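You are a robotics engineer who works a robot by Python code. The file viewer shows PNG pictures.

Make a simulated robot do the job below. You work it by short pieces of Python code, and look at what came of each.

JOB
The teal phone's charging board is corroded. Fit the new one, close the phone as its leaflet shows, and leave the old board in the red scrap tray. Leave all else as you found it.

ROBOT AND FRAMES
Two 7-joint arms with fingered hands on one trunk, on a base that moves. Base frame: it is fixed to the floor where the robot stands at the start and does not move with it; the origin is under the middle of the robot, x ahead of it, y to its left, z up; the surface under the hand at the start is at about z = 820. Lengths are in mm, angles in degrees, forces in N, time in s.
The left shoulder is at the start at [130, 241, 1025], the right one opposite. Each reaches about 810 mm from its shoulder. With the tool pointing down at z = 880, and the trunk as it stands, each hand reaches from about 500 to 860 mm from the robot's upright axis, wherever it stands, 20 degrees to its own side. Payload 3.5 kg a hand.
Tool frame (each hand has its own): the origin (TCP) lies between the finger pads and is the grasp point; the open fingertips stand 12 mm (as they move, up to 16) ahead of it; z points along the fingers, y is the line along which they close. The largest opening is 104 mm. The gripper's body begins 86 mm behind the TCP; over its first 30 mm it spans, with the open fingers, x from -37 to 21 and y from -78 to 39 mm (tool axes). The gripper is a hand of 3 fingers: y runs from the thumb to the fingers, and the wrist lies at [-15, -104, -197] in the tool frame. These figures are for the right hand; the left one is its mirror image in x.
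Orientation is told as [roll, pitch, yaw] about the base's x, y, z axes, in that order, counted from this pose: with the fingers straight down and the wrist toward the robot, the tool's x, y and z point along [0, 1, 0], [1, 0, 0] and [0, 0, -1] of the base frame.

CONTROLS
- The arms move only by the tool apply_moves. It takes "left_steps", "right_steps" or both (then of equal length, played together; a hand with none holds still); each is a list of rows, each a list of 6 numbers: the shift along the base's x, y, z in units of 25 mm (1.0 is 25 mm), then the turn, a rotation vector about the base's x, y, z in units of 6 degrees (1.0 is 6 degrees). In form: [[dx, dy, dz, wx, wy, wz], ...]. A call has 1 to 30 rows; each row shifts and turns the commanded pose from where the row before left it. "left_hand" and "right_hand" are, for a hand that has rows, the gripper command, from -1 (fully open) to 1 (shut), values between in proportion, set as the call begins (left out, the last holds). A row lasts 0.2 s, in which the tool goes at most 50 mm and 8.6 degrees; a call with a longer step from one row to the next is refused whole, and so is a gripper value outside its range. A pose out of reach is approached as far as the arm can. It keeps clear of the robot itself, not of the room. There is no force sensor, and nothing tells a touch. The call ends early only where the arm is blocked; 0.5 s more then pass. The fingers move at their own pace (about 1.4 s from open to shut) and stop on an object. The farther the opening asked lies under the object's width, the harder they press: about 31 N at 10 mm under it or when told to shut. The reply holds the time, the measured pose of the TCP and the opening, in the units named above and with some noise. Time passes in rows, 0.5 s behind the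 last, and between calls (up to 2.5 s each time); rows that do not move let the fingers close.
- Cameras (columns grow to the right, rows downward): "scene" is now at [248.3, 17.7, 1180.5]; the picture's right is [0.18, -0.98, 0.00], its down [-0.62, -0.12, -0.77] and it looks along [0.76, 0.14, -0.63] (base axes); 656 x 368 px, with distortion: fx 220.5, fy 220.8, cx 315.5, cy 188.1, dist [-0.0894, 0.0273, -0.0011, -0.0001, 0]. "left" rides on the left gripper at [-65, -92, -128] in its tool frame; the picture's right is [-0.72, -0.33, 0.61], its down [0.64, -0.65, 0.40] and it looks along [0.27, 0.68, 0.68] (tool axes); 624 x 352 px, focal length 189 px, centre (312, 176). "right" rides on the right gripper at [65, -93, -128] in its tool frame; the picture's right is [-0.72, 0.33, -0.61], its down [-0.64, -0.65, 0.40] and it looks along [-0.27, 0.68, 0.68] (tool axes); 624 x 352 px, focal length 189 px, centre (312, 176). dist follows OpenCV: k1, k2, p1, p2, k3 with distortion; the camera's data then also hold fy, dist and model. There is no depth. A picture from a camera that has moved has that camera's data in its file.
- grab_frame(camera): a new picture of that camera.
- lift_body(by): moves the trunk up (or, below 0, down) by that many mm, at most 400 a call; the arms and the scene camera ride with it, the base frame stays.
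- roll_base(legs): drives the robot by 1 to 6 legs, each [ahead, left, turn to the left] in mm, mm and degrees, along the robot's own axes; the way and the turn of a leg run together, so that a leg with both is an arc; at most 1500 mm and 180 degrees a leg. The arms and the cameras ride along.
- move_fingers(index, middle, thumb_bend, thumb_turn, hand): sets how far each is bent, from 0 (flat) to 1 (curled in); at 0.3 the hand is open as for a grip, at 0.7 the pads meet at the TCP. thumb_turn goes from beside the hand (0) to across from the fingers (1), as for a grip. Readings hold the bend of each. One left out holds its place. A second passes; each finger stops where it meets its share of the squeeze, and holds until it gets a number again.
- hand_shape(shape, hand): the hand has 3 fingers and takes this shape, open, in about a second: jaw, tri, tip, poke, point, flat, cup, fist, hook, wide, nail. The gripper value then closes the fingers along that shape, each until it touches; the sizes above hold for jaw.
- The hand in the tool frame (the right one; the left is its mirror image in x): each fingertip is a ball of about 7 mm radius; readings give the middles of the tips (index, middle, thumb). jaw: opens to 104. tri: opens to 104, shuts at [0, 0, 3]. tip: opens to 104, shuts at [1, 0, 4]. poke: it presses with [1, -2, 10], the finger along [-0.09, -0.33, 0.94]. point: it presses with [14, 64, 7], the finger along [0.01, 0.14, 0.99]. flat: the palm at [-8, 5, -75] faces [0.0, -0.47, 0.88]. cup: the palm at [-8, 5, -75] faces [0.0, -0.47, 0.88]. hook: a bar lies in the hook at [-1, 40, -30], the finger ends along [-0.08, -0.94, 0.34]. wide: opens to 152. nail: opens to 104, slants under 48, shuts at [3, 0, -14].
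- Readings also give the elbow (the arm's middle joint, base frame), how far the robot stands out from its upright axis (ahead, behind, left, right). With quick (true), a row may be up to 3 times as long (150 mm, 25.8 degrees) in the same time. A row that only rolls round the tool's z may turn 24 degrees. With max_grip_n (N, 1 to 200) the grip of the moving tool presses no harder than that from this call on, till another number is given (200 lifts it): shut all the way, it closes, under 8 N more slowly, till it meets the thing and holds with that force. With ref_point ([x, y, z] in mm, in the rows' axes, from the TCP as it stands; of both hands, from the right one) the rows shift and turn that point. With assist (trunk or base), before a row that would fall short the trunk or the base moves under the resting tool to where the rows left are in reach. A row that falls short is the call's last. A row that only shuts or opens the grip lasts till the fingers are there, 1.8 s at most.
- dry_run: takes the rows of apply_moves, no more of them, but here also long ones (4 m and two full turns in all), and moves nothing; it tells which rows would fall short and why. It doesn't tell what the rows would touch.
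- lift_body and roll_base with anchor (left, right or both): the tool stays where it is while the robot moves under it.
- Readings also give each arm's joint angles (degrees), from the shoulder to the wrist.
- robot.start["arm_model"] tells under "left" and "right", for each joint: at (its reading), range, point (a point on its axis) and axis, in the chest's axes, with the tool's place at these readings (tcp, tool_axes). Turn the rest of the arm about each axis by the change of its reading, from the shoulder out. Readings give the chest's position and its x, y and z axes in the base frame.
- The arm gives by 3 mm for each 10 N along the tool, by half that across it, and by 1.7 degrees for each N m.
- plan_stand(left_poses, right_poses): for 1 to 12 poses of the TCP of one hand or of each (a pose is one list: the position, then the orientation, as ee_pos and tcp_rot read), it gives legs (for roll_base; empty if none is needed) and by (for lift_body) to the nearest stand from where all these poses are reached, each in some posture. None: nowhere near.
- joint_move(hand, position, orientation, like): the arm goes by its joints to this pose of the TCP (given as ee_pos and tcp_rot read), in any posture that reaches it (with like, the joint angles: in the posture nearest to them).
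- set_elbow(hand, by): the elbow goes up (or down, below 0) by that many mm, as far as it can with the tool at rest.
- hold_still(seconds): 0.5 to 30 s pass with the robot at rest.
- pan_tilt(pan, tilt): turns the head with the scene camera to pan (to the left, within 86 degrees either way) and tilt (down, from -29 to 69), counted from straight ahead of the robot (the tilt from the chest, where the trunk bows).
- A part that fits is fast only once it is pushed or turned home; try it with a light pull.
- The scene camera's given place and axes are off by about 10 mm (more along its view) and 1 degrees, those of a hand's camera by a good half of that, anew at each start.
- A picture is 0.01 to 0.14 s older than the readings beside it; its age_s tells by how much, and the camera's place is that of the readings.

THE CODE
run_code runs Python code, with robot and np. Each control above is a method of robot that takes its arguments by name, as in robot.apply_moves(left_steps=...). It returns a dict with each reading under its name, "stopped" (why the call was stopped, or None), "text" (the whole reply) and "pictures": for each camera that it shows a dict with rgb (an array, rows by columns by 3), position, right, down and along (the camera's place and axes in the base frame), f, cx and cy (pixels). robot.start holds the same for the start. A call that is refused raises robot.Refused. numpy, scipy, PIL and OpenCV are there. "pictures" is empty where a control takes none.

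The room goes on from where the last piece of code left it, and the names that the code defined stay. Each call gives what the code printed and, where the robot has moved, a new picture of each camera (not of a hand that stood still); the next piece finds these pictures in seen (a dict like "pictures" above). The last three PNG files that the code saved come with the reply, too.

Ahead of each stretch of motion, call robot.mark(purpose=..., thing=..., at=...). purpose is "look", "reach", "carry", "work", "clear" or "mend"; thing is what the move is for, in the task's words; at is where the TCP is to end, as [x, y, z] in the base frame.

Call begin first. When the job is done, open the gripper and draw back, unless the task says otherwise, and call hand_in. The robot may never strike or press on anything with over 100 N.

Request:
begin()

```text
The code runs in /workdir/runs/start0.
time_s: 0.0
left_ee_pos: [500.7, 299.7, 975.0]
left_tcp_rot: [0.0, 0.0, 0.0]
left_width: 103.9
left_shape: jaw
left_bend: [0.3, 0.3, 0.3, 0.97]
left_fingertips: [[-5.6, 58.1, 2.3], [10.4, 58.6, 4.6], [-0.6, -59.0, 1.9]]
left_joint angles: [81.2, 55.2, -21.0, 126.6, 69.1, -115.1, 46.2]
left_elbow: [302.3, 480.8, 968.4]
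right_ee_pos: [549.5, -81.5, 966.3]
right_tcp_rot: [-0.1, 0.0, 0.0]
right_width: 103.4
right_shape: jaw
right_bend: [0.3, 0.3, 0.3, 0.97]
right_fingertips: [[5.4, 57.9, 3.3], [-10.6, 58.5, 4.3], [-0.2, -58.9, 2.1]]
right_joint angles: [109.3, 25.6, -63.5, 111.7, -117.5, 108.8, -106.1]
right_elbow: [413.4, -349.1, 1045.2]
trunk travel left (down, up): [-125.0, 629.0]
robot x, y, heading: [-0.7, -0.3, 0.0]
stands out: [626.0, 240.0, 560.0, 416.0]
chest position: [110.2, 0.6, 1031.7]
chest axes: [[0.9513, 0.0, -0.3082], [0.0, 1.0, 0.0], [0.3082, 0.0, 0.9513]]
head pan, tilt: [10.5, 39.3]
at 0 s; pictures: scene, right, left
```

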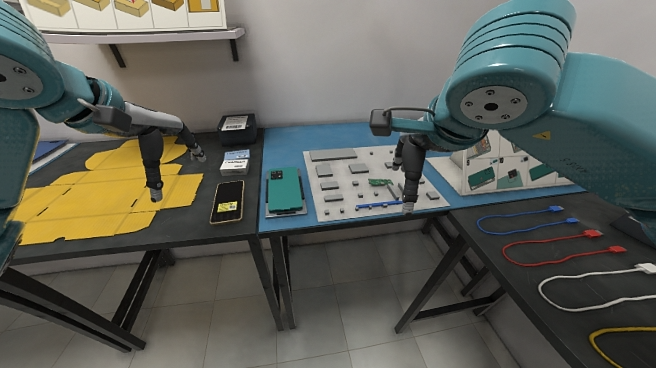

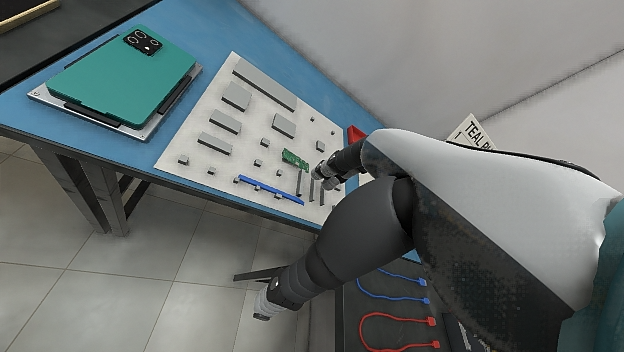

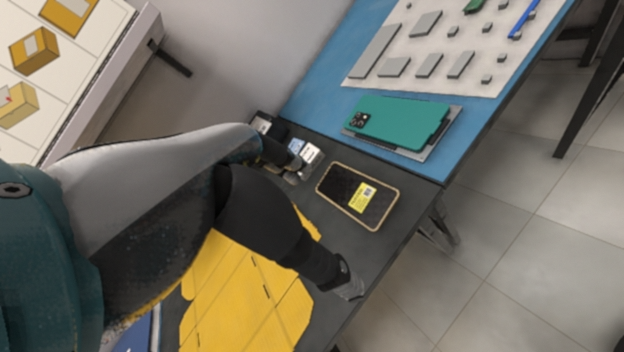

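```python
import cv2, os
from PIL import Image
print(robot.start.keys())
P=robot.start['pictures']
for k,v in P.items():
    print(k,{a:(b if a!='rgb' else b.shape) for a,b in v.items()})
def save(pic,name,box=None,scale=3):
    im=pic['rgb'] if isinstance(pic,dict) else pic
    im=np.asarray(im).astype(np.uint8)
    if box is not None:
        x0,y0,x1,y1=box
        im=im[y0:y1,x0:x1]
    im=cv2.resize(im,None,fx=scale,fy=scale,interpolation=cv2.INTER_CUBIC)
    Image.fromarray(im).save(name)
save(P['scene'],'a.png',(240,100,600,250),4)
save(P['right'],'b.png',(0,0,400,250),3)
print(robot.start['arm_model'])
print(os.getcwd())
```

```text
dict_keys(['stopped', 'text', 'time_s', 'left_ee_pos', 'left_tcp_rot', 'left_width', 'left_shape', 'left_bend', 'left_fingertips', 'left_joint angles', 'left_elbow', 'right_ee_pos', 'right_tcp_rot', 'right_width', 'right_shape', 'right_bend', 'right_fingertips', 'right_joint angles', 'right_elbow', 'trunk travel left (down, up)', 'robot x, y, heading', 'stands out', 'chest position', 'chest axes', 'head pan, tilt', 'pictures', 'arm_model'])
scene {'position': array([ 248.3,   17.7, 1180.5]), 'right': array([ 0.1828, -0.9832,  0.    ]), 'down': array([-0.6229, -0.1158, -0.7737]), 'along': array([ 0.7606,  0.1414, -0.6336]), 'f': 220.5, 'cx': 315.5, 'cy': 188.1, 'fy': 220.8, 'dist': array([-0.0894,  0.0273, -0.0011, -0.0001,  0.    ]), 'model': 'radial', 'age_s': 0.017, 'rgb': (368, 656, 3)}
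right {'position': array([ 456.2,  -17.3, 1097.6]), 'right': array([ 0.3272, -0.719 ,  0.6132]), 'down': array([-0.6529, -0.6411, -0.4034]), 'along': array([ 0.6831, -0.2683, -0.6792]), 'f': 188.6, 'cx': 312.0, 'cy': 176.0, 'age_s': 0.037, 'rgb': (352, 624, 3)}
left {'position': array([ 408. ,  235. , 1105.5]), 'right': array([-0.325 , -0.7194, -0.6138]), 'down': array([-0.6528,  0.6403, -0.4047]), 'along': array([ 0.6843,  0.2693, -0.6777]), 'f': 188.6, 'cx': 312.0, 'cy': 176.0, 'age_s': 0.041, 'rgb': (352, 624, 3)}
{'left': {'at': [81.23, 55.18, -21.05, 126.57, 69.14, -115.14, 46.25], 'range': [[-66.0, 170.0], [-23.0, 147.0], [-147.0, 147.0], [2.0, 144.0], [-164.0, 164.0], [-115.0, 115.0], [-172.0, 172.0]], 'point': [[20.0, 173.5, 0.0], [20.0, 240.5, 0.0], [71.1, 314.8, -7.9], [202.7, 482.2, -1.1], [224.2, 439.4, 79.4], [226.5, 315.6, 222.6], [271.5, 315.6, 191.0]], 'axis': [[0.0, -1.0, 0.0], [0.1525, 0.0, 0.9883], [-0.5643, -0.8209, 0.0871], [0.7024, -0.5329, -0.4718], [-0.0121, 0.6538, -0.7566], [-0.4149, -0.6917, -0.5911], [-0.8185, -0.0001, 0.5745]], 'slides': [False, False, False, False, False, False, False], 'tcp': [386.6, 300.5, 67.1], 'tool_axes': [[-0.0002, 1.0, -0.0002], [0.9514, 0.0002, 0.3079], [0.3079, -0.0001, -0.9514]]}, 'right': {'at': [109.33, 25.64, -63.53, 111.74, -117.48, 108.76, -106.06], 'range': [[-66.0, 170.0], [-23.0, 147.0], [-147.0, 147.0], [2.0, 144.0], [-164.0, 164.0], [-115.0, 115.0], [-172.0, 172.0]], 'point': [[20.0, -173.5, 0.0], [20.0, -240.5, 0.0], [97.0, -279.7, 27.0], [282.8, -347.9, 105.8], [297.8, -269.8, 155.2], [276.5, -97.5, 230.7], [321.5, -97.5, 199.2]], 'axis': [[0.0, -1.0, 0.0], [0.3311, 0.0, -0.9436], [0.8507, -0.4328, 0.2985], [-0.4784, -0.4018, 0.7808], [-0.1127, 0.9099, 0.3992], [-0.5519, 0.2768, -0.7867], [0.8186, 0.0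, -0.5743]], 'slides': [False, False, False, False, False, False, False], 'tcp': [436.6, -82.4, 75.3], 'tool_axes': [[0.0001, 1.0, 0.0001], [0.9513, -0.0001, 0.3082], [0.3082, 0.0001, -0.9513]]}}
/workdir/runs/start0
at 0 s; pictures: a.png, b.png
```

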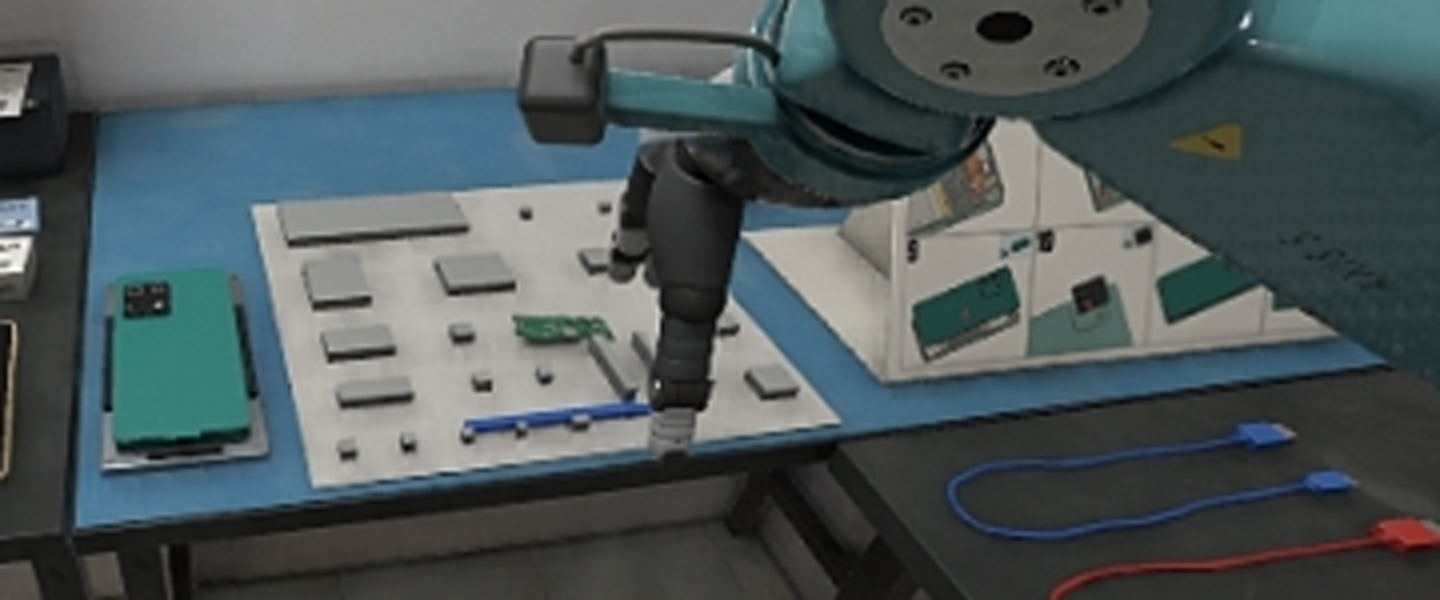

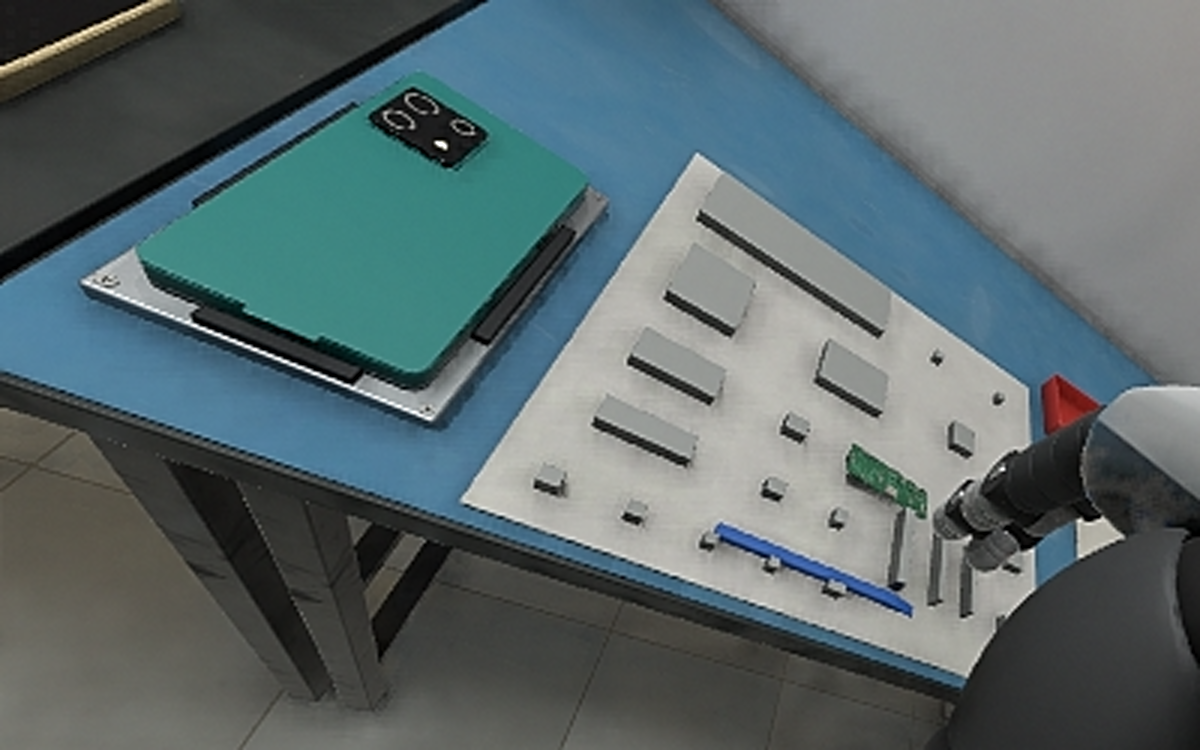

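```python
from scipy.spatial.transform import Rotation as Rot
np.set_printoptions(precision=1,suppress=True,linewidth=160)
def camR(p):
    R=np.array([p['right'],p['down'],p['along']],float).T
    u,s,vt=np.linalg.svd(R); return u@vt
def camK(p):
    return np.array([[p['f'],0,p['cx']],[0,p.get('fy',p['f']),p['cy']],[0,0,1.]])
def camD(p):
    return np.array(p['dist'],float) if 'dist' in p else np.zeros(5)
def ray(p,uv):
    n=cv2.undistortPointsIter(np.array([[uv]],float),camK(p),camD(p),None,None,(3,50,1e-9))[0,0]
    d=camR(p)@np.array([n[0],n[1],1.]); return d/np.linalg.norm(d)
def bp(p,uv,z):
    d=ray(p,uv); o=np.array(p['position'],float); return o+d*(z-o[2])/d[2]
def proj(p,X):
    X=np.atleast_2d(np.array(X,float))
    Xc=(X-np.array(p['position']))@camR(p)
    uv,_=cv2.projectPoints(Xc,np.zeros(3),np.zeros(3),camK(p),camD(p))
    return uv.reshape(-1,2)
def tri(obs):
    A=np.zeros((3,3));b=np.zeros(3)
    for p,uv in obs:
        d=ray(p,uv);M=np.eye(3)-np.outer(d,d);A+=M;b+=M@np.array(p['position'])
    X=np.linalg.solve(A,b)
    return X,[np.round(proj(p,X)[0]-np.array(uv),1) for p,uv in obs]
R0=np.array([[0,1,0],[1,0,0],[0,0,-1.]]).T
def rpy2R(r): return Rot.from_euler('xyz',r,degrees=True).as_matrix()@R0
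def R2rpy(R): return Rot.from_matrix(R@R0.T).as_euler('xyz',degrees=True)
S=P['scene']
def A(x,y): return (240+x/4,100+y/4)
for n,uv in dict(phTL=A(118,272),phTR=A(228,268),phBL=A(113,445),phBR=A(250,435),matTL=A(252,207),matBL=A(313,487),matBR=A(842,423),leafBL=A(885,382),leafBR=A(1335,337),leafbackL=A(745,232),board=A(560,328),tableBL=A(75,530),tableTL=A(100,115)).items():
    print(n,bp(S,uv,820))
Rr=P['right']
def B(x,y): return (x/3,y/3)
for n,a,b in [('matTL',A(252,207),B(697,153)),('matBL',A(313,487),B(463,500)),('plateBR',A(268,455),B(435,420)),('plateBL',A(102,468),B(82,283)),('cam',A(146,299),B(428,126))]:
    print(n,tri([(S,a),(Rr,b)]))
print(bp(Rr,B(1065,400),830))
```

```text
phTL [747.4 247.  820. ]
phTR [766.8 169.1 820. ]
phBL [578.8 189.6 820. ]
phBR [601.4 114.  820. ]
matTL [856.1 171.9 820. ]
matBL [568.5  71.1 820. ]
matBR [ 674.2 -235.5  820. ]
leafBL [ 719.6 -275.3  820. ]
leafBR [ 830.6 -621.1  820. ]
leafbackL [ 893.6 -220.8  820. ]
board [738.2 -67.8 820. ]
tableBL [515.7 187.9 820. ]
tableTL [1003.6  358.4  820. ]
matTL (array([862.5, 173.8, 817.5]), [array([-0.1, -0.3]), array([-0.1,  0.6])])
matBL (array([557.6,  67.7, 830.8]), [array([0.8, 0.5]), array([-0.9, -1.5])])
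plateBR (array([577.2,  97.5, 830.7]), [array([0.1, 0.1]), array([-0.2, -0.3])])
plateBL (array([540.6, 178.4, 842.5]), [array([0.1, 0.1]), array([-0.2, -0.4])])
cam (array([677.7, 198.8, 852.1]), [array([-0.1, -0.2]), array([0. , 0.4])])
[ 996.9 -188.8  830. ]
at 0 s; pictures: none, as the robot has not moved
```

```python
def bpplane(p,uv,p0,n):
    d=ray(p,uv);o=np.array(p['position'],float);return o+d*((p0-o)@n)/(d@n)
e=np.array([0.33,-0.944,0]);L0=np.array([719.6,-275.3,822])
print(bpplane(Rr,(473,113),L0,e), bpplane(S,A(905,205),L0,e))
CAMT={'right':dict(p=np.array([65,-93,-128.]),R=np.array([[-0.72,0.33,-0.61],[-0.64,-0.65,0.40],[-0.27,0.68,0.68]]).T)}
st=robot.start
for h in ['left','right']:
    Rt=rpy2R(st[h+'_tcp_rot']);pt=np.array(st[h+'_ee_pos'])
    CAMT[h]=dict(p=Rt.T@(P[h]['position']-pt),R=Rt.T@camR(P[h]))
    print(h,CAMT[h]['p'],np.round(CAMT[h]['R'].T,3).tolist())
def simcam(h,pos,rpy):
    Rt=rpy2R(rpy);Rc=Rt@CAMT[h]['R']
    return dict(position=np.array(pos)+Rt@CAMT[h]['p'],right=Rc[:,0],down=Rc[:,1],along=Rc[:,2],f=188.6,cx=312.,cy=176.)
TLc=bpplane(Rr,(473,113),L0,e)
corn=np.array([L0,L0+e*380,TLc+e*380,TLc])
for pos,rpy in [([660,-440,960],[0,-10,10]),([680,-480,980],[0,-20,5]),([660,-520,960],[0,-20,10]),([680,-520,980],[15,-20,10]),([680,-540,950],[20,-20,10])]:
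    c=simcam('right',pos,rpy);print(pos,rpy,c['position'],proj(c,corn).round().tolist())
```

```text
[ 838.6 -233.7 1090.8] [ 763.2 -260.   922.9]
left [ -64.7  -92.7 -130.5] [[-0.719, -0.325, 0.614], [0.64, -0.653, 0.405], [0.269, 0.684, 0.678]]
right [  64.   -93.3 -131.4] [[-0.72, 0.327, -0.612], [-0.64, -0.653, 0.405], [-0.267, 0.683, 0.68]]
[660, -440, 960] [0, -10, 10] [ 535.9 -396.9 1073.2] [[185.0, 146.0], [356.0, 248.0], [459.0, 145.0], [316.0, -52.0]]
[680, -480, 980] [0, -20, 5] [ 542.3 -427.8 1071.6] [[107.0, 154.0], [323.0, 251.0], [405.0, 140.0], [246.0, -53.0]]
[660, -520, 960] [0, -20, 10] [ 518.3 -480.  1051.6] [[122.0, 117.0], [322.0, 237.0], [408.0, 128.0], [257.0, -63.0]]
[680, -520, 980] [15, -20, 10] [ 540.5 -516.4 1082.9] [[140.0, 174.0], [343.0, 257.0], [414.0, 125.0], [224.0, -2.0]]
[680, -540, 950] [20, -20, 10] [ 542.1 -548.9 1054.7] [[144.0, 164.0], [353.0, 244.0], [419.0, 100.0], [216.0, -14.0]]
at 0 s; pictures: none, as the robot has not moved
```

```python
up=np.array([763.2,-260,922.9])-L0;up/=np.linalg.norm(up);n=np.cross(e,up)
TLc=bpplane(Rr,(473,113),L0,n);print(TLc,n)
corn=np.array([L0,L0+e*380,TLc+e*380,TLc])
for pos,rpy in [([660,-440,960],[0,-10,10]),([680,-480,980],[0,-20,5]),([660,-520,960],[0,-20,10]),([680,-520,980],[15,-20,10]),([680,-520,950],[20,-20,0]),([690,-520,940],[25,-15,0])]:
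    c=simcam('right',pos,rpy);print(pos,rpy,c['position'],proj(c,corn).round().tolist())
cur={'state':robot.start}
def pose(h,s=None):
    s=s or cur['state']
    return np.array(s[h+'_ee_pos'],float),rpy2R(s[h+'_tcp_rot'])
def mkrows(p0,Ra,wps,vmax=40.,wmax=7.5,ease=True,nmin=1):
    # wps: list of (pos,R); smooth-ish piecewise straight path
    pts=[(np.array(p0,float),Ra)]+[(np.array(p,float),R) for p,R in wps]
    L=[0.]
    for (a,Ra_),(b,Rb_) in zip(pts[:-1],pts[1:]):
        L.append(L[-1]+max(np.linalg.norm(b-a)/vmax,np.degrees(Rot.from_matrix(Rb_@Ra_.T).magnitude())/wmax,1e-6))
    T=L[-1]
    n=max(int(np.ceil(T+(1.0 if ease and T>1.5 else 0))),nmin)
    w=np.ones(n)
    if ease and n>=3: w[0]=0.55;w[-1]=0.45
    s=np.concatenate([[0],np.cumsum(w)/w.sum()*T])
    out=[]
    for t in s:
        i=min(np.searchsorted(L,t,side='right')-1,len(pts)-2);f=min(max((t-L[i])/(L[i+1]-L[i]),0),1)
        a,Ra_=pts[i];b,Rb_=pts[i+1]
        out.append((a+(b-a)*f,Rot.from_rotvec(Rot.from_matrix(Rb_@Ra_.T).as_rotvec()*f).as_matrix()@Ra_))
    rows=[]
    for (a,Ra_),(b,Rb_) in zip(out[:-1],out[1:]):
        rows.append([float(x) for x in np.concatenate([(b-a)/25,np.degrees(Rot.from_matrix(Rb_@Ra_.T).as_rotvec())/6])])
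    return rows
p,R=pose('right')
for tgt,r in [([660,-500,960],[10,-15,5]),([660,-500,950],[20,-15,0])]:
    rows=mkrows(p,R,[(tgt,rpy2R(r))])
    print(robot.dry_run(right_steps=rows)['text'])
```

```text
[ 834.7 -231.5 1090.9] [-0.9 -0.3  0.4]
[660, -440, 960] [0, -10, 10] [ 535.9 -396.9 1073.2] [[185.0, 146.0], [356.0, 248.0], [459.0, 145.0], [313.0, -55.0]]
[680, -480, 980] [0, -20, 5] [ 542.3 -427.8 1071.6] [[107.0, 154.0], [323.0, 251.0], [405.0, 140.0], [243.0, -57.0]]
[660, -520, 960] [0, -20, 10] [ 518.3 -480.  1051.6] [[122.0, 117.0], [322.0, 237.0], [408.0, 127.0], [254.0, -67.0]]
[680, -520, 980] [15, -20, 10] [ 540.5 -516.4 1082.9] [[140.0, 174.0], [343.0, 257.0], [413.0, 124.0], [221.0, -4.0]]
[680, -520, 950] [20, -20, 0] [ 542.6 -504.8 1054.7] [[118.0, 179.0], [350.0, 236.0], [403.0, 92.0], [178.0, -41.0]]
[690, -520, 940] [25, -15, 0] [ 562.1 -517.6 1057. ] [[131.0, 184.0], [365.0, 229.0], [418.0, 67.0], [161.0, -49.0]]
right hand would fall short: row 11, 12 (row 11: joint 7 at its end (1 is at the shoulder); short by 31.0 mm and 2.0 degrees; another posture of the arm reaches the last pose; with assist the robot looks for a place from which the rows are in reach)
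right fingertips at the last pose, as now bent (base frame): [[715.0, -489.0, 975.0], [719.0, -505.0, 971.0], [603.0, -505.0, 944.0]]
right hand would fall short: row 11, 12 (row 11: joint 7 at its end (1 is at the shoulder); short by 29.0 mm and 2.0 degrees; another posture of the arm reaches the last pose; with assist the robot looks for a place from which the rows are in reach)
right fingertips at the last pose, as now bent (base frame): [[716.0, -494.0, 966.0], [718.0, -509.0, 959.0], [603.0, -500.0, 934.0]]
at 0 s; pictures: scene
```

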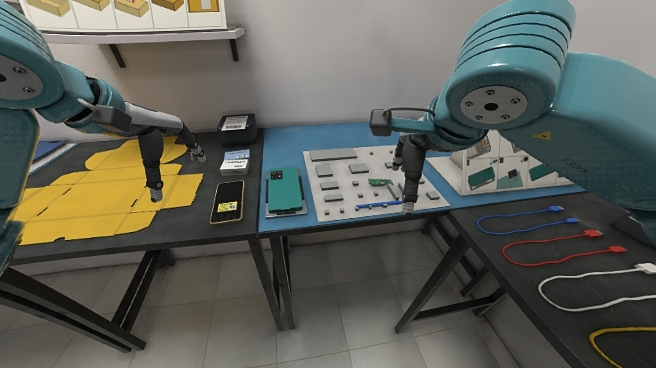

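```python
from scipy.optimize import least_squares
AM=robot.start['arm_model']
def chest(s=None):
    s=s or cur['state'];C=np.array(s['chest axes'],float).T;u,_,vt=np.linalg.svd(C)
    return np.array(s['chest position'],float),u@vt
def fk(h,q,ch=None,full=False):
    m=AM[h];ch=ch or chest()
    Rm=np.eye(3);t=np.zeros(3);pts=[]
    for i in range(7):
        ax=np.array(m['axis'][i]);ax=ax/np.linalg.norm(ax);pt=np.array(m['point'][i])
        pts.append(Rm@pt+t)
        Ri=Rot.from_rotvec(ax*np.radians(q[i]-m['at'][i])).as_matrix()
        t=t+Rm@(pt-Ri@pt);Rm=Rm@Ri
    p=Rm@np.array(m['tcp'])+t;Rt=Rm@np.array(m['tool_axes']).T
    p=ch[0]+ch[1]@p;Rt=ch[1]@Rt
    if full: return p,Rt,np.array([ch[0]+ch[1]@x for x in pts])
    return p,Rt
def ik(h,p,R,q0,ch=None,margin=2.,w=0.02):
    rg=np.array(AM[h]['range']);lo=rg[:,0]+margin;hi=rg[:,1]-margin
    q0=np.clip(np.array(q0,float),lo+1e-3,hi-1e-3)
    def f(q):
        a,b=fk(h,q,ch);return np.concatenate([a-p,np.degrees(Rot.from_matrix(b@R.T).as_rotvec())*4,w*(q-q0)])
    r=least_squares(f,q0,bounds=(lo,hi),max_nfev=60)
    return r.x,np.linalg.norm(r.fun[:6])
for h in ['left','right']:
    p,R,pts=fk(h,robot.start[h+'_joint angles'],full=True);print(p,R2rpy(R));print(pts)
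corn=np.array([L0,L0+e*420,TLc+e*420,TLc])
handpoly=np.array([[250,325],[270,280],[312,240],[335,200],[310,185],[310,165],[365,130],[400,125],[560,155],[624,185],[624,352],[550,352],[420,270],[380,270],[300,305],[270,325]],np.float32)
grid=np.array([L0+e*420*a+(TLc-L0)*b for a in np.linspace(0,1,7) for b in np.linspace(0,1,5)])
rng=np.random.default_rng(0);res=[]
for i in range(60000):
    pos=np.array([rng.uniform(560,760),rng.uniform(-640,-350),rng.uniform(900,1100)]);rpy=[rng.uniform(-30,50),rng.uniform(-60,0),rng.uniform(-50,30)]
    c=simcam('right',pos,rpy)
    Xc=(grid-c['position'])@camR(c)
    if Xc[:,2].min()<50: continue
    uv=Xc[:,:2]/Xc[:,2:]*188.6+[312,176]
    if uv[:,0].min()<5 or uv[:,0].max()>619 or uv[:,1].min()<5 or uv[:,1].max()>347: continue
    if any(cv2.pointPolygonTest(handpoly,(float(a),float(b)),False)>0 for a,b in uv): continue
    g=uv.reshape(7,5,2);sc=min(np.linalg.norm(np.diff(g,axis=0),axis=2).min()/70,np.linalg.norm(np.diff(g,axis=1),axis=2).min()/74)
    res.append((sc,pos,rpy))
res.sort(key=lambda x:-x[0])
for sc,pos,rpy in res[:14]:
    q,er=ik('right',pos,rpy2R(rpy),robot.start['right_joint angles'])
    print(round(sc,2),pos,np.array(rpy),q,round(er,1))
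```

```text
[498.8 301.2 976.5] [ 0.  -0.1 -0. ]
[[ 129.2  174.1 1025.5]
 [ 129.2  241.1 1025.5]
 [ 175.4  315.4 1002.3]
 [ 302.6  482.9  968.1]
 [ 347.8  440.1 1038.1]
 [ 394.1  316.3 1173.7]
 [ 427.2  316.3 1129.8]]
[548.8 -81.7 968.7] [-0.  0. -0.]
[[ 129.2 -172.9 1025.5]
 [ 129.2 -239.9 1025.5]
 [ 210.8 -279.  1027.4]
 [ 411.9 -347.1 1045.1]
 [ 441.4 -269.  1087.5]
 [ 444.5  -96.8 1166. ]
 [ 477.6  -96.8 1122.1]]
0.4 [ 653.  -639.7 1036.1] [ 43.6 -11.2 -20.7] [  98.    67.5  -32.6   45.4  -90.    69.2 -170. ] 48.6
0.39 [ 626.5 -611.2  967.5] [ 34.7 -29.7 -20.4] [  33.9   74.    11.8   78.4  -90.1   43.7 -170. ] 35.9
0.39 [ 624.6 -596.3  957.6] [ 41.7 -28.  -30.3] [ 168.    94.4 -143.4   81.9  -68.6   23.4 -170. ] 15.4
0.39 [ 621.8 -630.  1025. ] [ 30.1 -15.6 -18.5] [  93.    76.   -37.7   60.9  -90.    65.2 -170. ] 34.3
0.38 [ 604.2 -612.5 1006. ] [ 34.1 -24.4 -26.4] [  43.8   75.8   10.3   74.1  -90.3   55.3 -170. ] 5.4
0.37 [ 604.6 -617.  1047.8] [ 44.7 -25.3 -29.2] [  56.    71.4   10.5   68.3  -90.1   61.5 -170. ] 8.4
0.37 [ 609.  -636.8 1049.3] [ 30.6 -17.2 -20.1] [  96.1   77.3  -37.7   60.9  -90.    66.6 -170. ] 31.1
0.36 [ 581.1 -639.5 1025.8] [ 38.9 -15.  -24.8] [  67.    75.7   -2.5   61.5  -90.    71.2 -170. ] 19.3
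0.36 [ 564.3 -625.5  992.4] [ 40.6 -22.8 -31.4] [ 168.   100.6 -125.9   78.8  -74.7   45.8 -170. ] 4.3
0.36 [ 601.5 -595.8  954.3] [ 46.1 -31.3 -34.4] [  52.2   99.4  -47.6   83.3 -162.   -15.1  -62.7] 0.1
0.36 [ 624.1 -628.7 1090.6] [ 18.2 -18.7 -10. ] [ 133.3   76.2  -80.5   63.7  -90.1   64.  -170. ] 53.6
0.36 [ 590.  -635.5 1054.9] [ 23.4 -20.6 -14.2] [  91.7   82.8  -36.7   70.4  -90.    64.1 -170. ] 41.4
0.36 [ 607.4 -602.5 1082.1] [ 30.5 -27.4 -25. ] [ 102.3   83.7  -50.5   70.7  -82.6   53.6 -170. ] 0.0
0.36 [ 598.4 -630.8 1043.1] [ 41.4 -31.  -25. ] [  42.5   72.8   20.1   74.3  -90.1   56.  -170. ] 31.1
at 0 s; pictures: none, as the robot has not moved
```

```python
def search(a0,a1,b0=0.,b1=0.92,N=60000,top=40):
    grid=np.array([L0+e*420*a+(TLc-L0)*b for a in np.linspace(a0,a1,5) for b in np.linspace(b0,b1,5)])
    da=420*(a1-a0)/4;db=np.linalg.norm(TLc-L0)*(b1-b0)/4
    res=[]
    for i in range(N):
        pos=np.array([rng.uniform(560,780),rng.uniform(-680,-300),rng.uniform(900,1100)]);rpy=[rng.uniform(-30,50),rng.uniform(-60,10),rng.uniform(-50,30)]
        if (pos-L0)@n<95: continue
        c=simcam('right',pos,rpy)
        Xc=(grid-c['position'])@camR(c)
        if Xc[:,2].min()<50: continue
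        uv=Xc[:,:2]/Xc[:,2:]*188.6+[312,176]
        if uv[:,0].min()<5 or uv[:,0].max()>619 or uv[:,1].min()<5 or uv[:,1].max()>347: continue
        if any(cv2.pointPolygonTest(handpoly,(float(a),float(b)),False)>0 for a,b in uv): continue
        g=uv.reshape(5,5,2);sc=min(np.linalg.norm(np.diff(g,axis=0),axis=2).min()/da,np.linalg.norm(np.diff(g,axis=1),axis=2).min()/db)
        res.append((sc,pos,rpy))
    res.sort(key=lambda x:-x[0])
    for sc,pos,rpy in res[:top]:
        q,er=ik('right',pos,rpy2R(rpy),robot.start['right_joint angles'])
        if er<2: print(round(sc,2),pos,np.array(rpy),q,round(er,1))
search(0,0.5);print();search(0.5,1.0)
```

```text
0.69 [ 741.  -492.1  995.8] [ 26.8 -26.8 -17.2] [  88.6   59.4  -38.6   64.6 -102.2   48.2 -167.5] 0.0
0.68 [ 716.9 -481.2  917.7] [ 44.4 -15.8 -25.5] [  66.4   59.4  -21.7   68.8  -95.4   46.3 -159.7] 0.0
0.66 [ 700.4 -476.2  927.3] [ 43.2 -23.  -31.7] [  84.3   77.3  -64.1   85.7 -105.8   20.2 -127.5] 0.0
0.64 [ 702.2 -474.   945.6] [ 44.5 -23.8 -32.6] [  85.5   77.4  -63.2   86.4 -107.5   21.3 -125.3] 0.0

0.55 [ 756.3 -622.8  938.6] [ 40.5 -26.7 -44.7] [  84.5   57.2  -38.    43.8 -101.4   29.4 -164.1] 0.0
at 0 s; pictures: none, as the robot has not moved
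```

```python
LOG=[]
def upd(r,show=True):
    cur['state']={**cur['state'],**{k:v for k,v in r.items() if k!='pictures'}}
    if show:
        s=cur['state']
        print('t',s['time_s'],'stopped',r.get('stopped'))
        for h in ['left','right']:
            print(' ',h,s[h+'_ee_pos'],s[h+'_tcp_rot'],'w',s[h+'_width'],s[h+'_shape'],'q',s[h+'_joint angles'])
    return r
def grab(c,nf=1):
    ps=[]
    for i in range(nf):
        r=robot.grab_frame(camera=c);ps.append(r['pictures'][c])
    p=dict(ps[-1])
    if nf>1:
        p['rgb']=np.mean([np.asarray(x['rgb'],np.float32) for x in ps],0)
        for k in ['position','right','down','along']: p[k]=np.mean([x[k] for x in ps],0)
    return p
p,R=pose('right')
tgt=[712,-480,950];rt=rpy2R([38,-22,-24])
rows=mkrows(p,R,[(tgt,rt)])
d=robot.dry_run(right_steps=rows);print(d['text'])
if 'short' not in d['text'].replace('no row would fall short',''):
    robot.mark(purpose='look',thing='leaflet',at=tgt)
    r=upd(robot.apply_moves(right_steps=rows));print(r['text'])
```

```text
every row is in reach
right fingertips at the last pose, as now bent (base frame): [[764.0, -496.0, 974.0], [763.0, -510.0, 964.0], [663.0, -457.0, 928.0]]
t 2.9 stopped None
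  left [500.7, 299.8, 975.0] [0.0, 0.0, 0.0] w 103.9 jaw q [81.3, 55.2, -21.0, 126.6, 69.2, -115.2, 46.3]
  right [714.0, -479.7, 953.4] [38.3, -21.9, -24.1] w 103.4 jaw q [84.0, 70.8, -51.7, 75.7, -90.0, 34.5, -154.1]
time_s: 2.9
left_ee_pos: [500.7, 299.8, 975.0]
left_tcp_rot: [0.0, 0.0, 0.0]
left_width: 103.9
left_shape: jaw
left_bend: [0.3, 0.3, 0.3, 0.97]
left_fingertips: [[-5.6, 58.1, 2.3], [10.4, 58.6, 4.6], [-0.6, -59.0, 1.9]]
left_joint angles: [81.3, 55.2, -21.0, 126.6, 69.2, -115.2, 46.3]
left_elbow: [303.0, 483.6, 966.9]
right_ee_pos: [714.0, -479.7, 953.4]
right_tcp_rot: [38.3, -21.9, -24.1]
right_width: 103.4
right_shape: jaw
right_bend: [0.3, 0.3, 0.3, 0.97]
right_fingertips: [[5.4, 57.9, 3.3], [-10.6, 58.5, 4.3], [-0.2, -58.9, 2.1]]
right_joint angles: [84.0, 70.8, -51.7, 75.7, -90.0, 34.5, -154.1]
right_elbow: [247.2, -518.5, 993.2]
right joints allow a turn about the tool's z of: [100.0, 0.0]
trunk travel left (down, up): [-125.0, 629.0]
robot x, y, heading: [-0.7, -0.3, 0.0]
stands out: [775.0, 240.0, 560.0, 599.0]
chest position: [110.3, 0.6, 1031.5]
chest axes: [[0.9512, 0.0, -0.3086], [0.0, 1.0, 0.0], [0.3086, 0.0, 0.9512]]
head pan, tilt: [10.5, 39.3]
at 3 s; pictures: scene, right
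```

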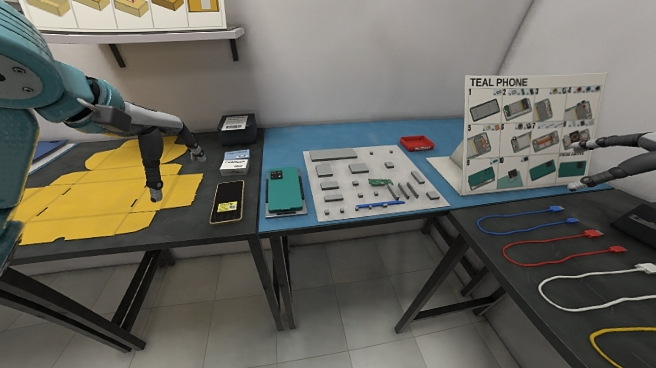

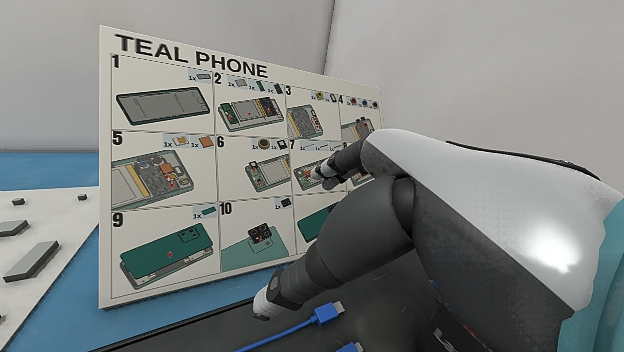

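```python
R1=grab('right',12);S1=grab('scene',12)
save(R1,'a.png',(90,15,390,315),5)
save(S1,'b.png',(455,65,620,200),9)
save(S1,'c.png',(255,125,460,230),7)
```

```text
at 3 s; pictures: a.png, b.png, c.png
```

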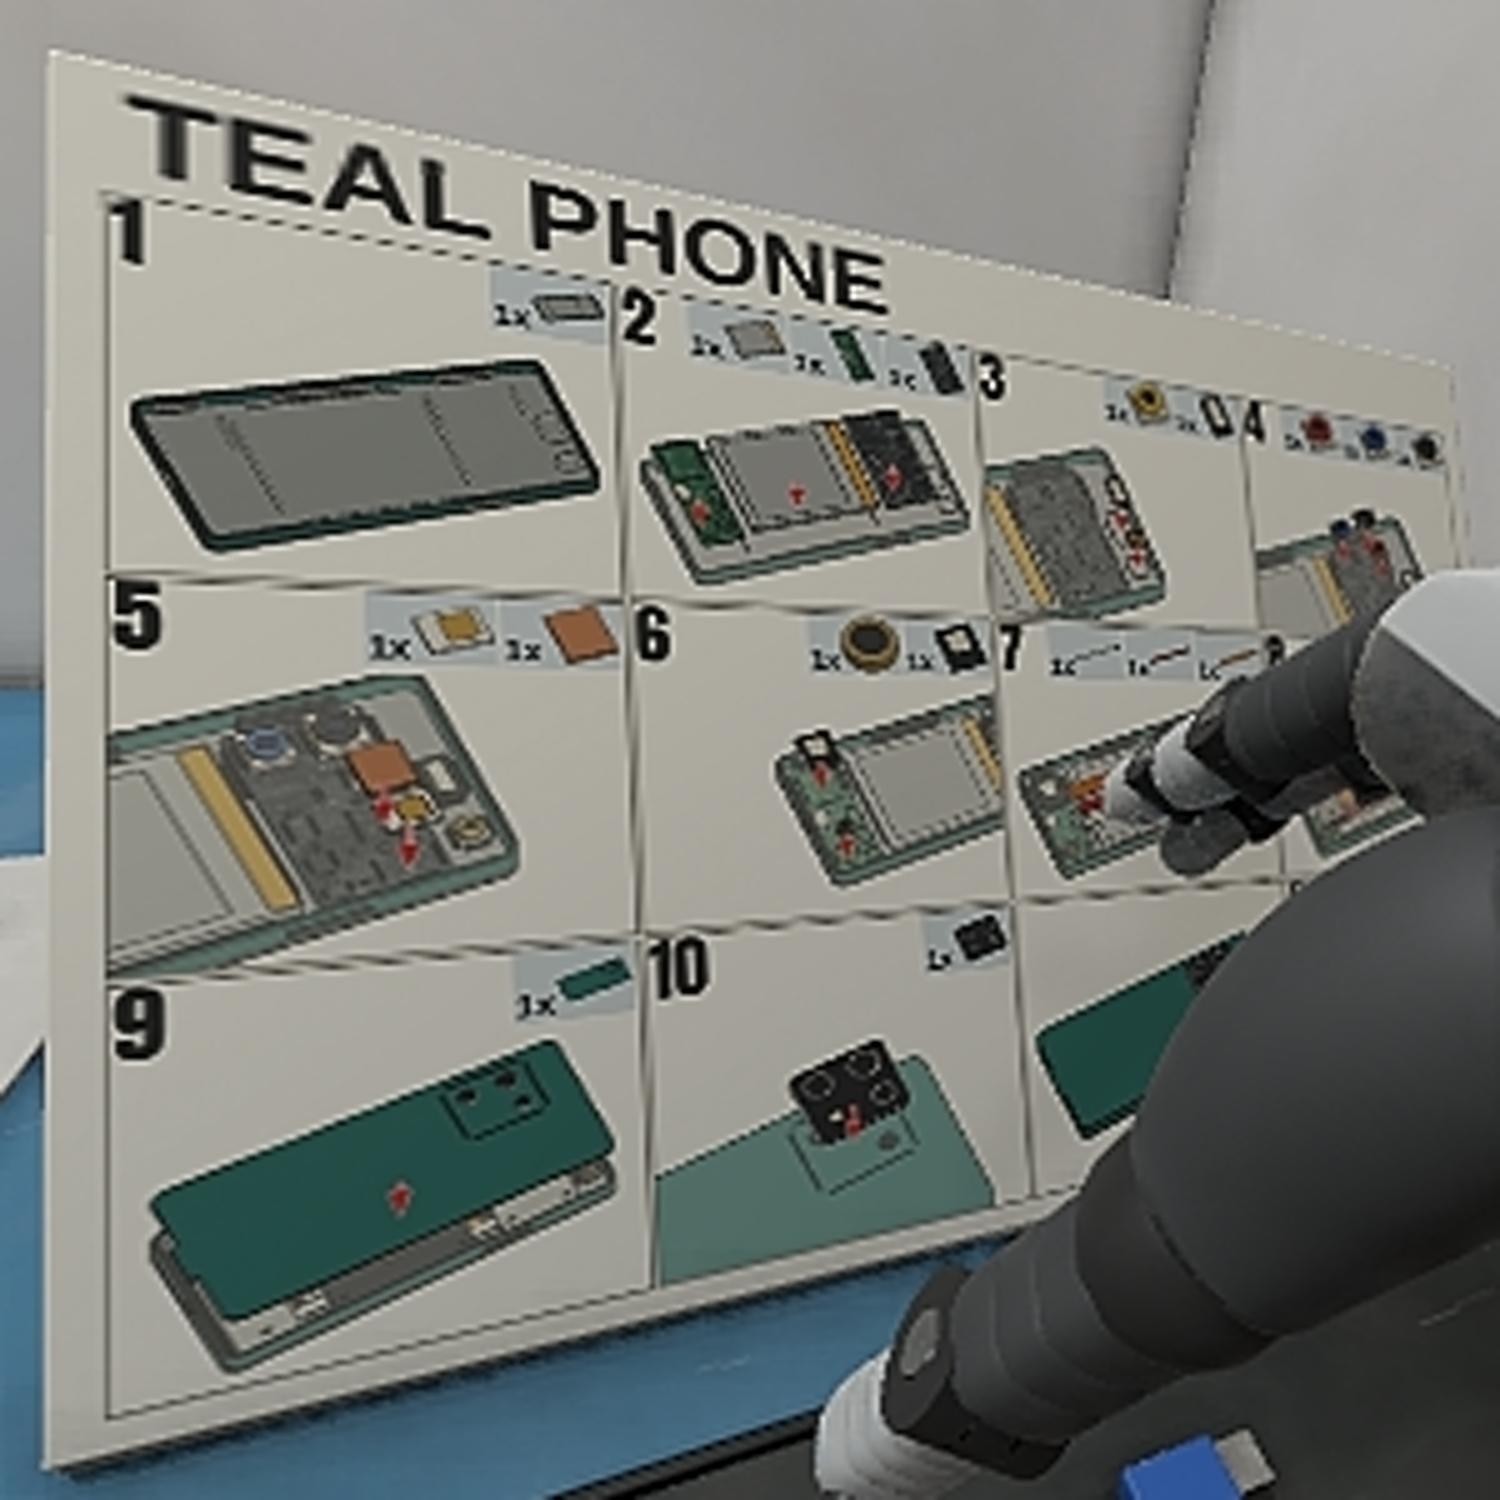

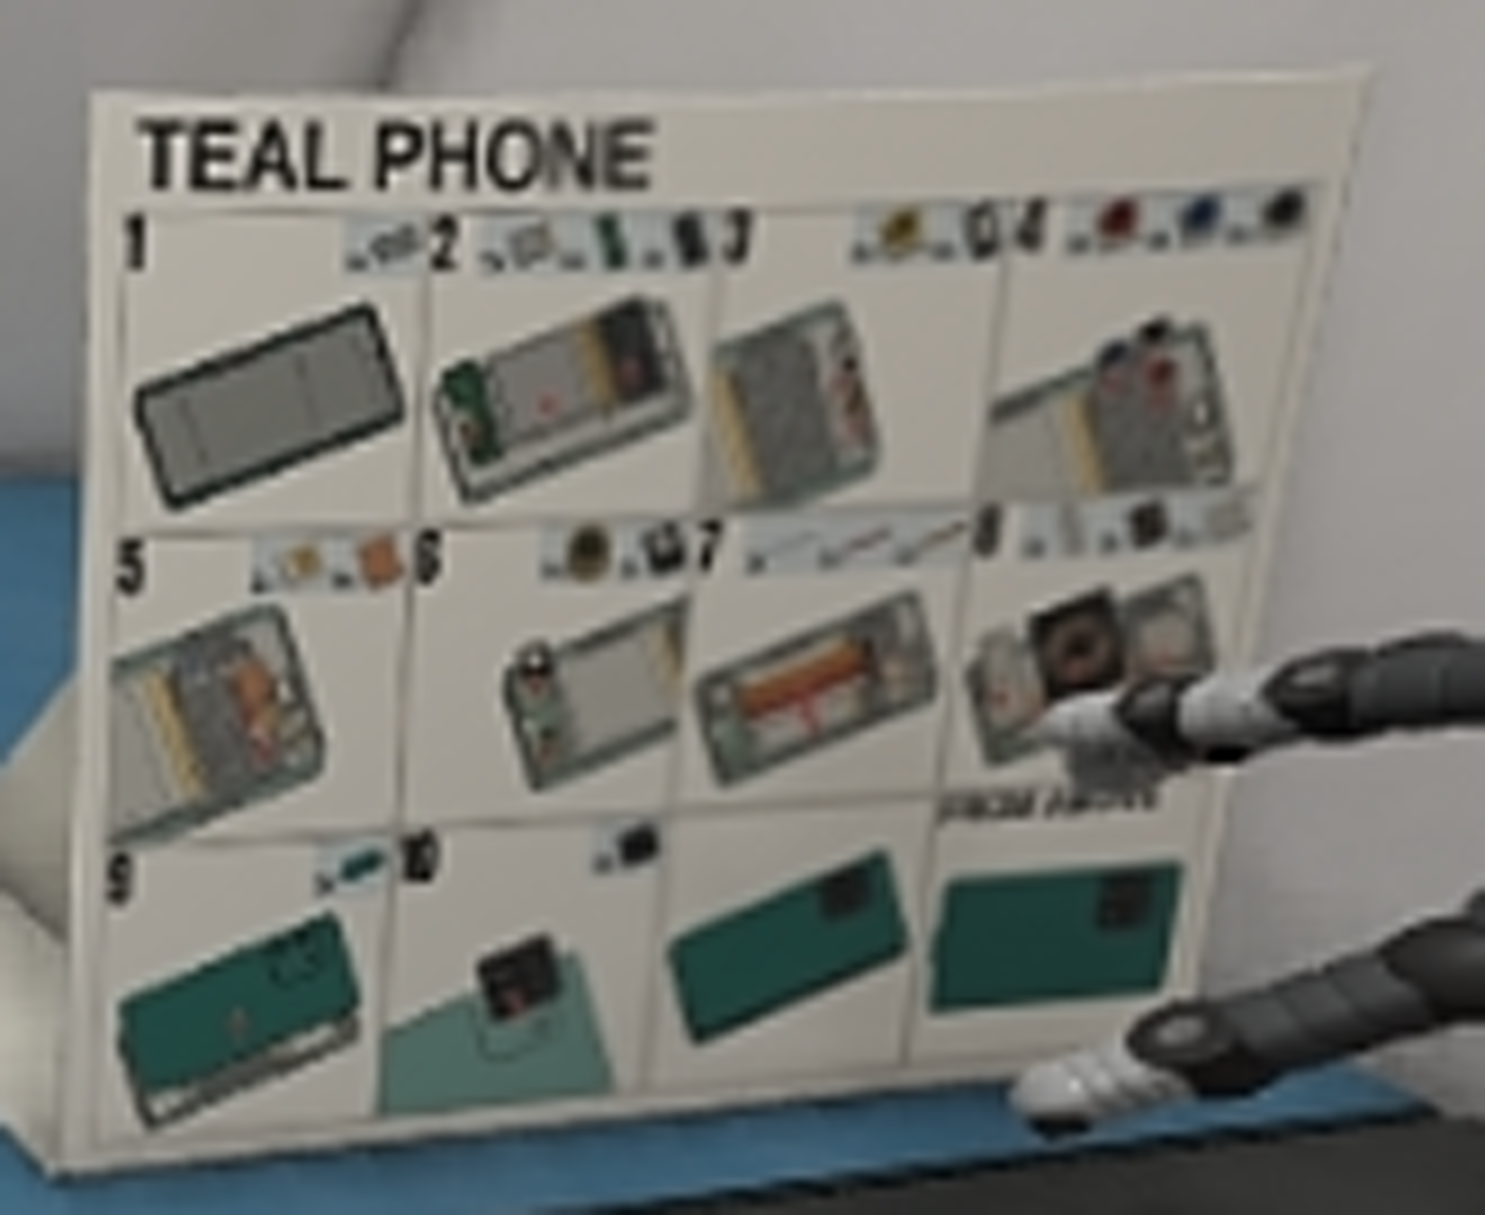

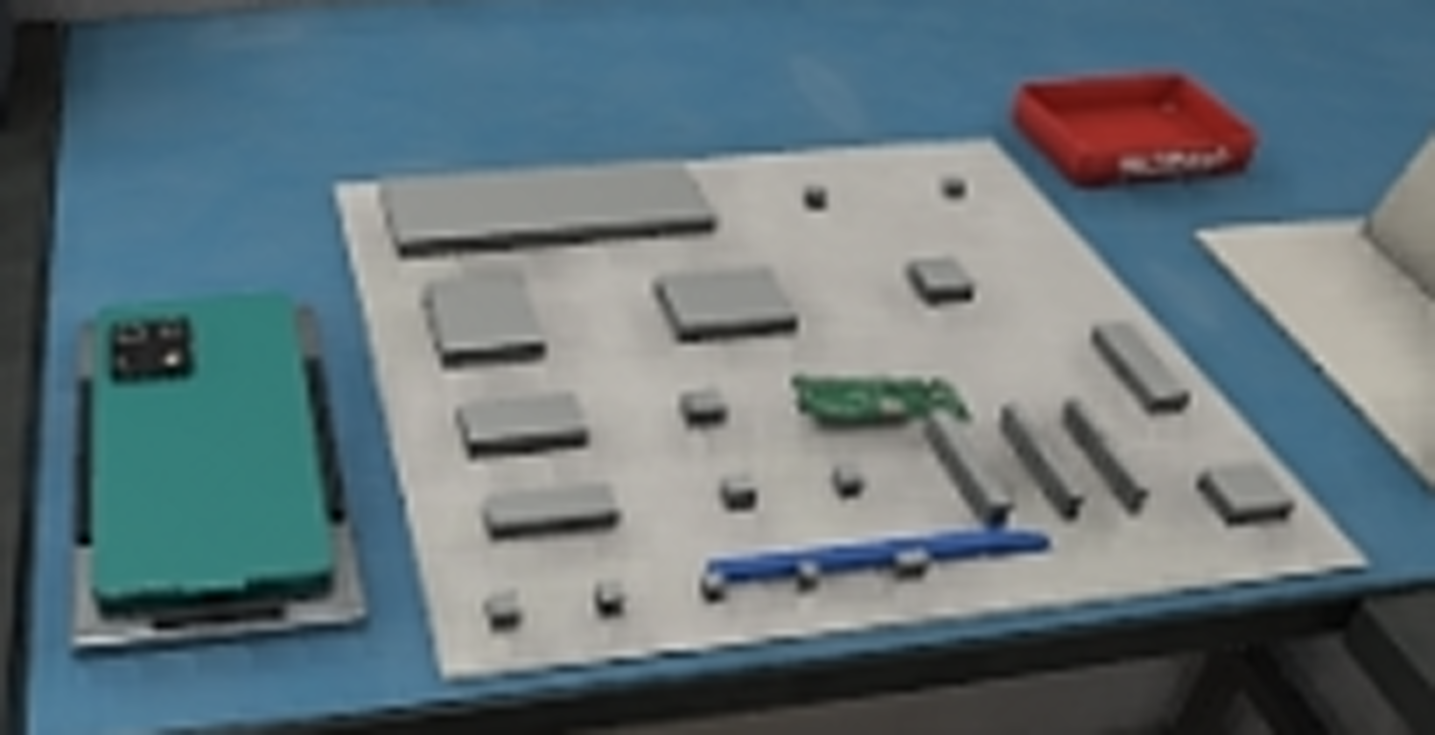

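```python
def Ra(x,y): return (90+x/5-0.5+0.1,15+y/5-0.5+0.1)
def Sb(x,y): return (455+x/9-0.5,65+y/9-0.5)
cs={}
for nme,a,b in [('TL',Ra(50,50),Sb(92,92)),('BL',Ra(45,1468),Sb(52,1175)),('TR',Ra(1453,365),Sb(1372,65)),('g56',Ra(630,600),Sb(413,530)),('g10',Ra(1013,903),Sb(672,812))]:
    X,er=tri([(R1,a),(S1,b)]);cs[nme]=X;print(nme,X,er)
e2=cs['TR']-cs['TL'];Wd=np.linalg.norm(e2);e2/=Wd;u2=cs['TL']-cs['BL'];Ht=np.linalg.norm(u2);u2/=Ht;n2=np.cross(e2,u2);print(Wd,Ht,e2*100,u2*100,n2*100)
p,R=pose('right')
res=[]
grid=np.array([cs['BL']+e2*Wd*a+u2*Ht*b for a in np.linspace(0.5,0.97,5) for b in np.linspace(0.3,0.62,3)])
for i in range(40000):
    pos=np.array([rng.uniform(680,820),rng.uniform(-720,-500),rng.uniform(890,1000)]);rpy=[rng.uniform(20,55),rng.uniform(-45,-5),rng.uniform(-50,0)]
    Rt=rpy2R(rpy)
    tips=pos+np.array([[5,58,3],[-11,58,4],[0,-59,2]])@Rt.T
    if ((tips-cs['BL'])@n2).min()<32 or tips[:,2].min()<865: continue
    c=simcam('right',pos,rpy)
    Xc=(grid-c['position'])@camR(c)
    if Xc[:,2].min()<50: continue
    uv=Xc[:,:2]/Xc[:,2:]*188.6+[312,176]
    if uv[:,0].min()<5 or uv[:,0].max()>619 or uv[:,1].min()<5 or uv[:,1].max()>347: continue
    if any(cv2.pointPolygonTest(handpoly,(float(a),float(b)),False)>0 for a,b in uv): continue
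    g=uv.reshape(5,3,2);sc=min(np.linalg.norm(np.diff(g,axis=0),axis=2).min()/(Wd*.47/4),np.linalg.norm(np.diff(g,axis=1),axis=2).min()/(Ht*.16))
    res.append((sc,pos,rpy))
res.sort(key=lambda x:-x[0]);k=0
for sc,pos,rpy in res[:150]:
    q,er=ik('right',pos,rpy2R(rpy),cur['state']['right_joint angles'])
    if er<2: print(round(sc,2),pos,np.array(rpy),q,round(er,1));k+=1
    if k>10: break
```

```text
TL [ 866.3 -234.3 1077.6] [array([-0.4,  5.4]), array([ 1.4, -2.4])]
BL [ 725.  -277.7  813.3] [array([ 0.2, -3.1]), array([0.3, 1.1])]
TR [1004.4 -641.6 1076.6] [array([-3.9,  3.9]), array([ 7.3, -3.9])]
g56 [ 850.8 -358.2  972.6] [array([-0.5,  3.4]), array([ 0.8, -1.8])]
g10 [ 852.3 -475.8  888.5] [array([0. , 0.7]), array([ 0.1, -0.4])]
430.0484972599366 302.85467793124735 [ 32.1 -94.7  -0.2] [46.6 14.3 87.3] [-82.6 -28.1  48.8]
at 3 s; pictures: none, as the robot has not moved
```

```python
print(len(res))
for sc,pos,rpy in res[:6]:
    q,er=ik('right',pos,rpy2R(rpy),cur['state']['right_joint angles']);print(round(sc,2),pos,np.array(rpy),q,round(er,1))
# sample in joint space around the present posture
q0=np.array(cur['state']['right_joint angles']);rg=np.array(AM['right']['range']);res=[]
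grid=np.array([cs['BL']+e2*Wd*a+u2*Ht*b for a in np.linspace(0.5,0.97,5) for b in np.linspace(0.3,0.62,3)])
for i in range(60000):
    q=np.clip(q0+rng.normal(size=7)*np.array([10,10,10,18,12,15,12]),rg[:,0]+3,rg[:,1]-3)
    pos,Rt=fk('right',q)
    tips=pos+np.array([[5,58,3],[-11,58,4],[0,-59,2]])@Rt.T
    if ((tips-cs['BL'])@n2).min()<40 or tips[:,2].min()<865: continue
    rpy=R2rpy(Rt);c=simcam('right',pos,rpy)
    Xc=(grid-c['position'])@camR(c)
    if Xc[:,2].min()<50: continue
    uv=Xc[:,:2]/Xc[:,2:]*188.6+[312,176]
    if uv[:,0].min()<5 or uv[:,0].max()>619 or uv[:,1].min()<5 or uv[:,1].max()>347: continue
    if any(cv2.pointPolygonTest(handpoly,(float(a),float(b)),False)>0 for a,b in uv): continue
    g=uv.reshape(5,3,2);sc=min(np.linalg.norm(np.diff(g,axis=0),axis=2).min()/(Wd*.47/4),np.linalg.norm(np.diff(g,axis=1),axis=2).min()/(Ht*.16))
    res.append((sc,pos,rpy,q))
res.sort(key=lambda x:-x[0])
for sc,pos,rpy,q in res[:12]: print(round(sc,2),pos,rpy,q)
```

```text
15165
0.81 [ 816.8 -689.5  891.8] [ 34.8 -15.4 -22. ] [  97.2   53.4  -61.7   30.4  -90.1   31.  -170. ] 120.3
0.8 [ 797.3 -682.8  890.9] [ 31.8  -5.  -15.7] [ 100.9   54.6  -65.5   31.3  -90.1   41.6 -170. ] 129.9
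0.8 [ 813.7 -705.3  897.4] [32.6 -7.5 -5.2] [ 101.    56.5  -67.7   35.4  -90.1   38.8 -170. ] 176.0
0.79 [ 814.2 -683.6  896.2] [ 39.4 -10.6 -20.9] [  96.5   53.1  -55.1   29.5  -90.1   37.  -170. ] 127.3
0.79 [ 809.5 -686.7  901.6] [ 26.4  -9.8 -13. ] [ 104.1   54.7  -74.6   33.3  -90.1   35.9 -170. ] 133.6
0.79 [ 815.4 -649.6  891.4] [ 43.8  -8.3 -23.9] [  94.7   50.6  -48.4   27.7  -90.1   39.8 -170. ] 107.9
0.72 [ 644.2 -312.2  892. ] [46.8 -3.6 -2.7] [  77.3   68.3  -52.2   89.2  -72.2   45.1 -156.1]
0.71 [ 648.6 -280.1  899.5] [57.4 -6.8 -8.5] [  77.3   70.9  -59.9   96.4  -67.7   27.  -150.7]
0.69 [ 646.6 -305.5  907.6] [50.1  1.  -8.2] [  81.3   69.   -55.3   91.6  -76.2   45.  -142.6]
0.67 [ 660.9 -397.   903.9] [52.7  1.4 -9.6] [  78.    66.9  -47.2   71.1  -63.8   54.8 -162.8]
0.66 [ 666.7 -293.6  918.1] [ 62.4  -4.2 -15.6] [  79.5   71.   -61.    95.4  -72.9   24.1 -138.3]
0.66 [ 687.9 -267.2  950. ] [ 64.7  -1.3 -18.5] [  70.8   60.7  -40.1   95.2  -95.3   37.  -118.3]
0.66 [ 627.2 -365.1  933.3] [50.1  5.1 -3.8] [  85.6   70.2  -52.9   79.1  -64.2   60.9 -156.4]
0.66 [ 691.2 -390.3  899.5] [ 51.3   2.3 -13.6] [  83.7   62.9  -52.9   67.8  -69.5   52.2 -157.2]
0.66 [ 685.3 -411.9  886.2] [ 50.6  -0.8 -11.4] [  83.1   64.2  -55.2   63.9  -61.4   51.4 -169. ]
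0.66 [ 607.2 -291.8  882.2] [46.3 -2.9 -4.1] [  74.4   75.3  -54.5  102.7  -78.    38.2 -145. ]
0.65 [ 667.3 -306.3  892.8] [45.2 -2.7 -6.9] [  83.3   65.5  -57.8   87.8  -80.2   44.1 -146.9]
0.65 [ 664.2 -333.3  931.1] [ 59.6   2.5 -15.7] [  69.8   67.1  -38.7   88.3  -77.5   44.9 -136.9]
at 3 s; pictures: none, as the robot has not moved
```

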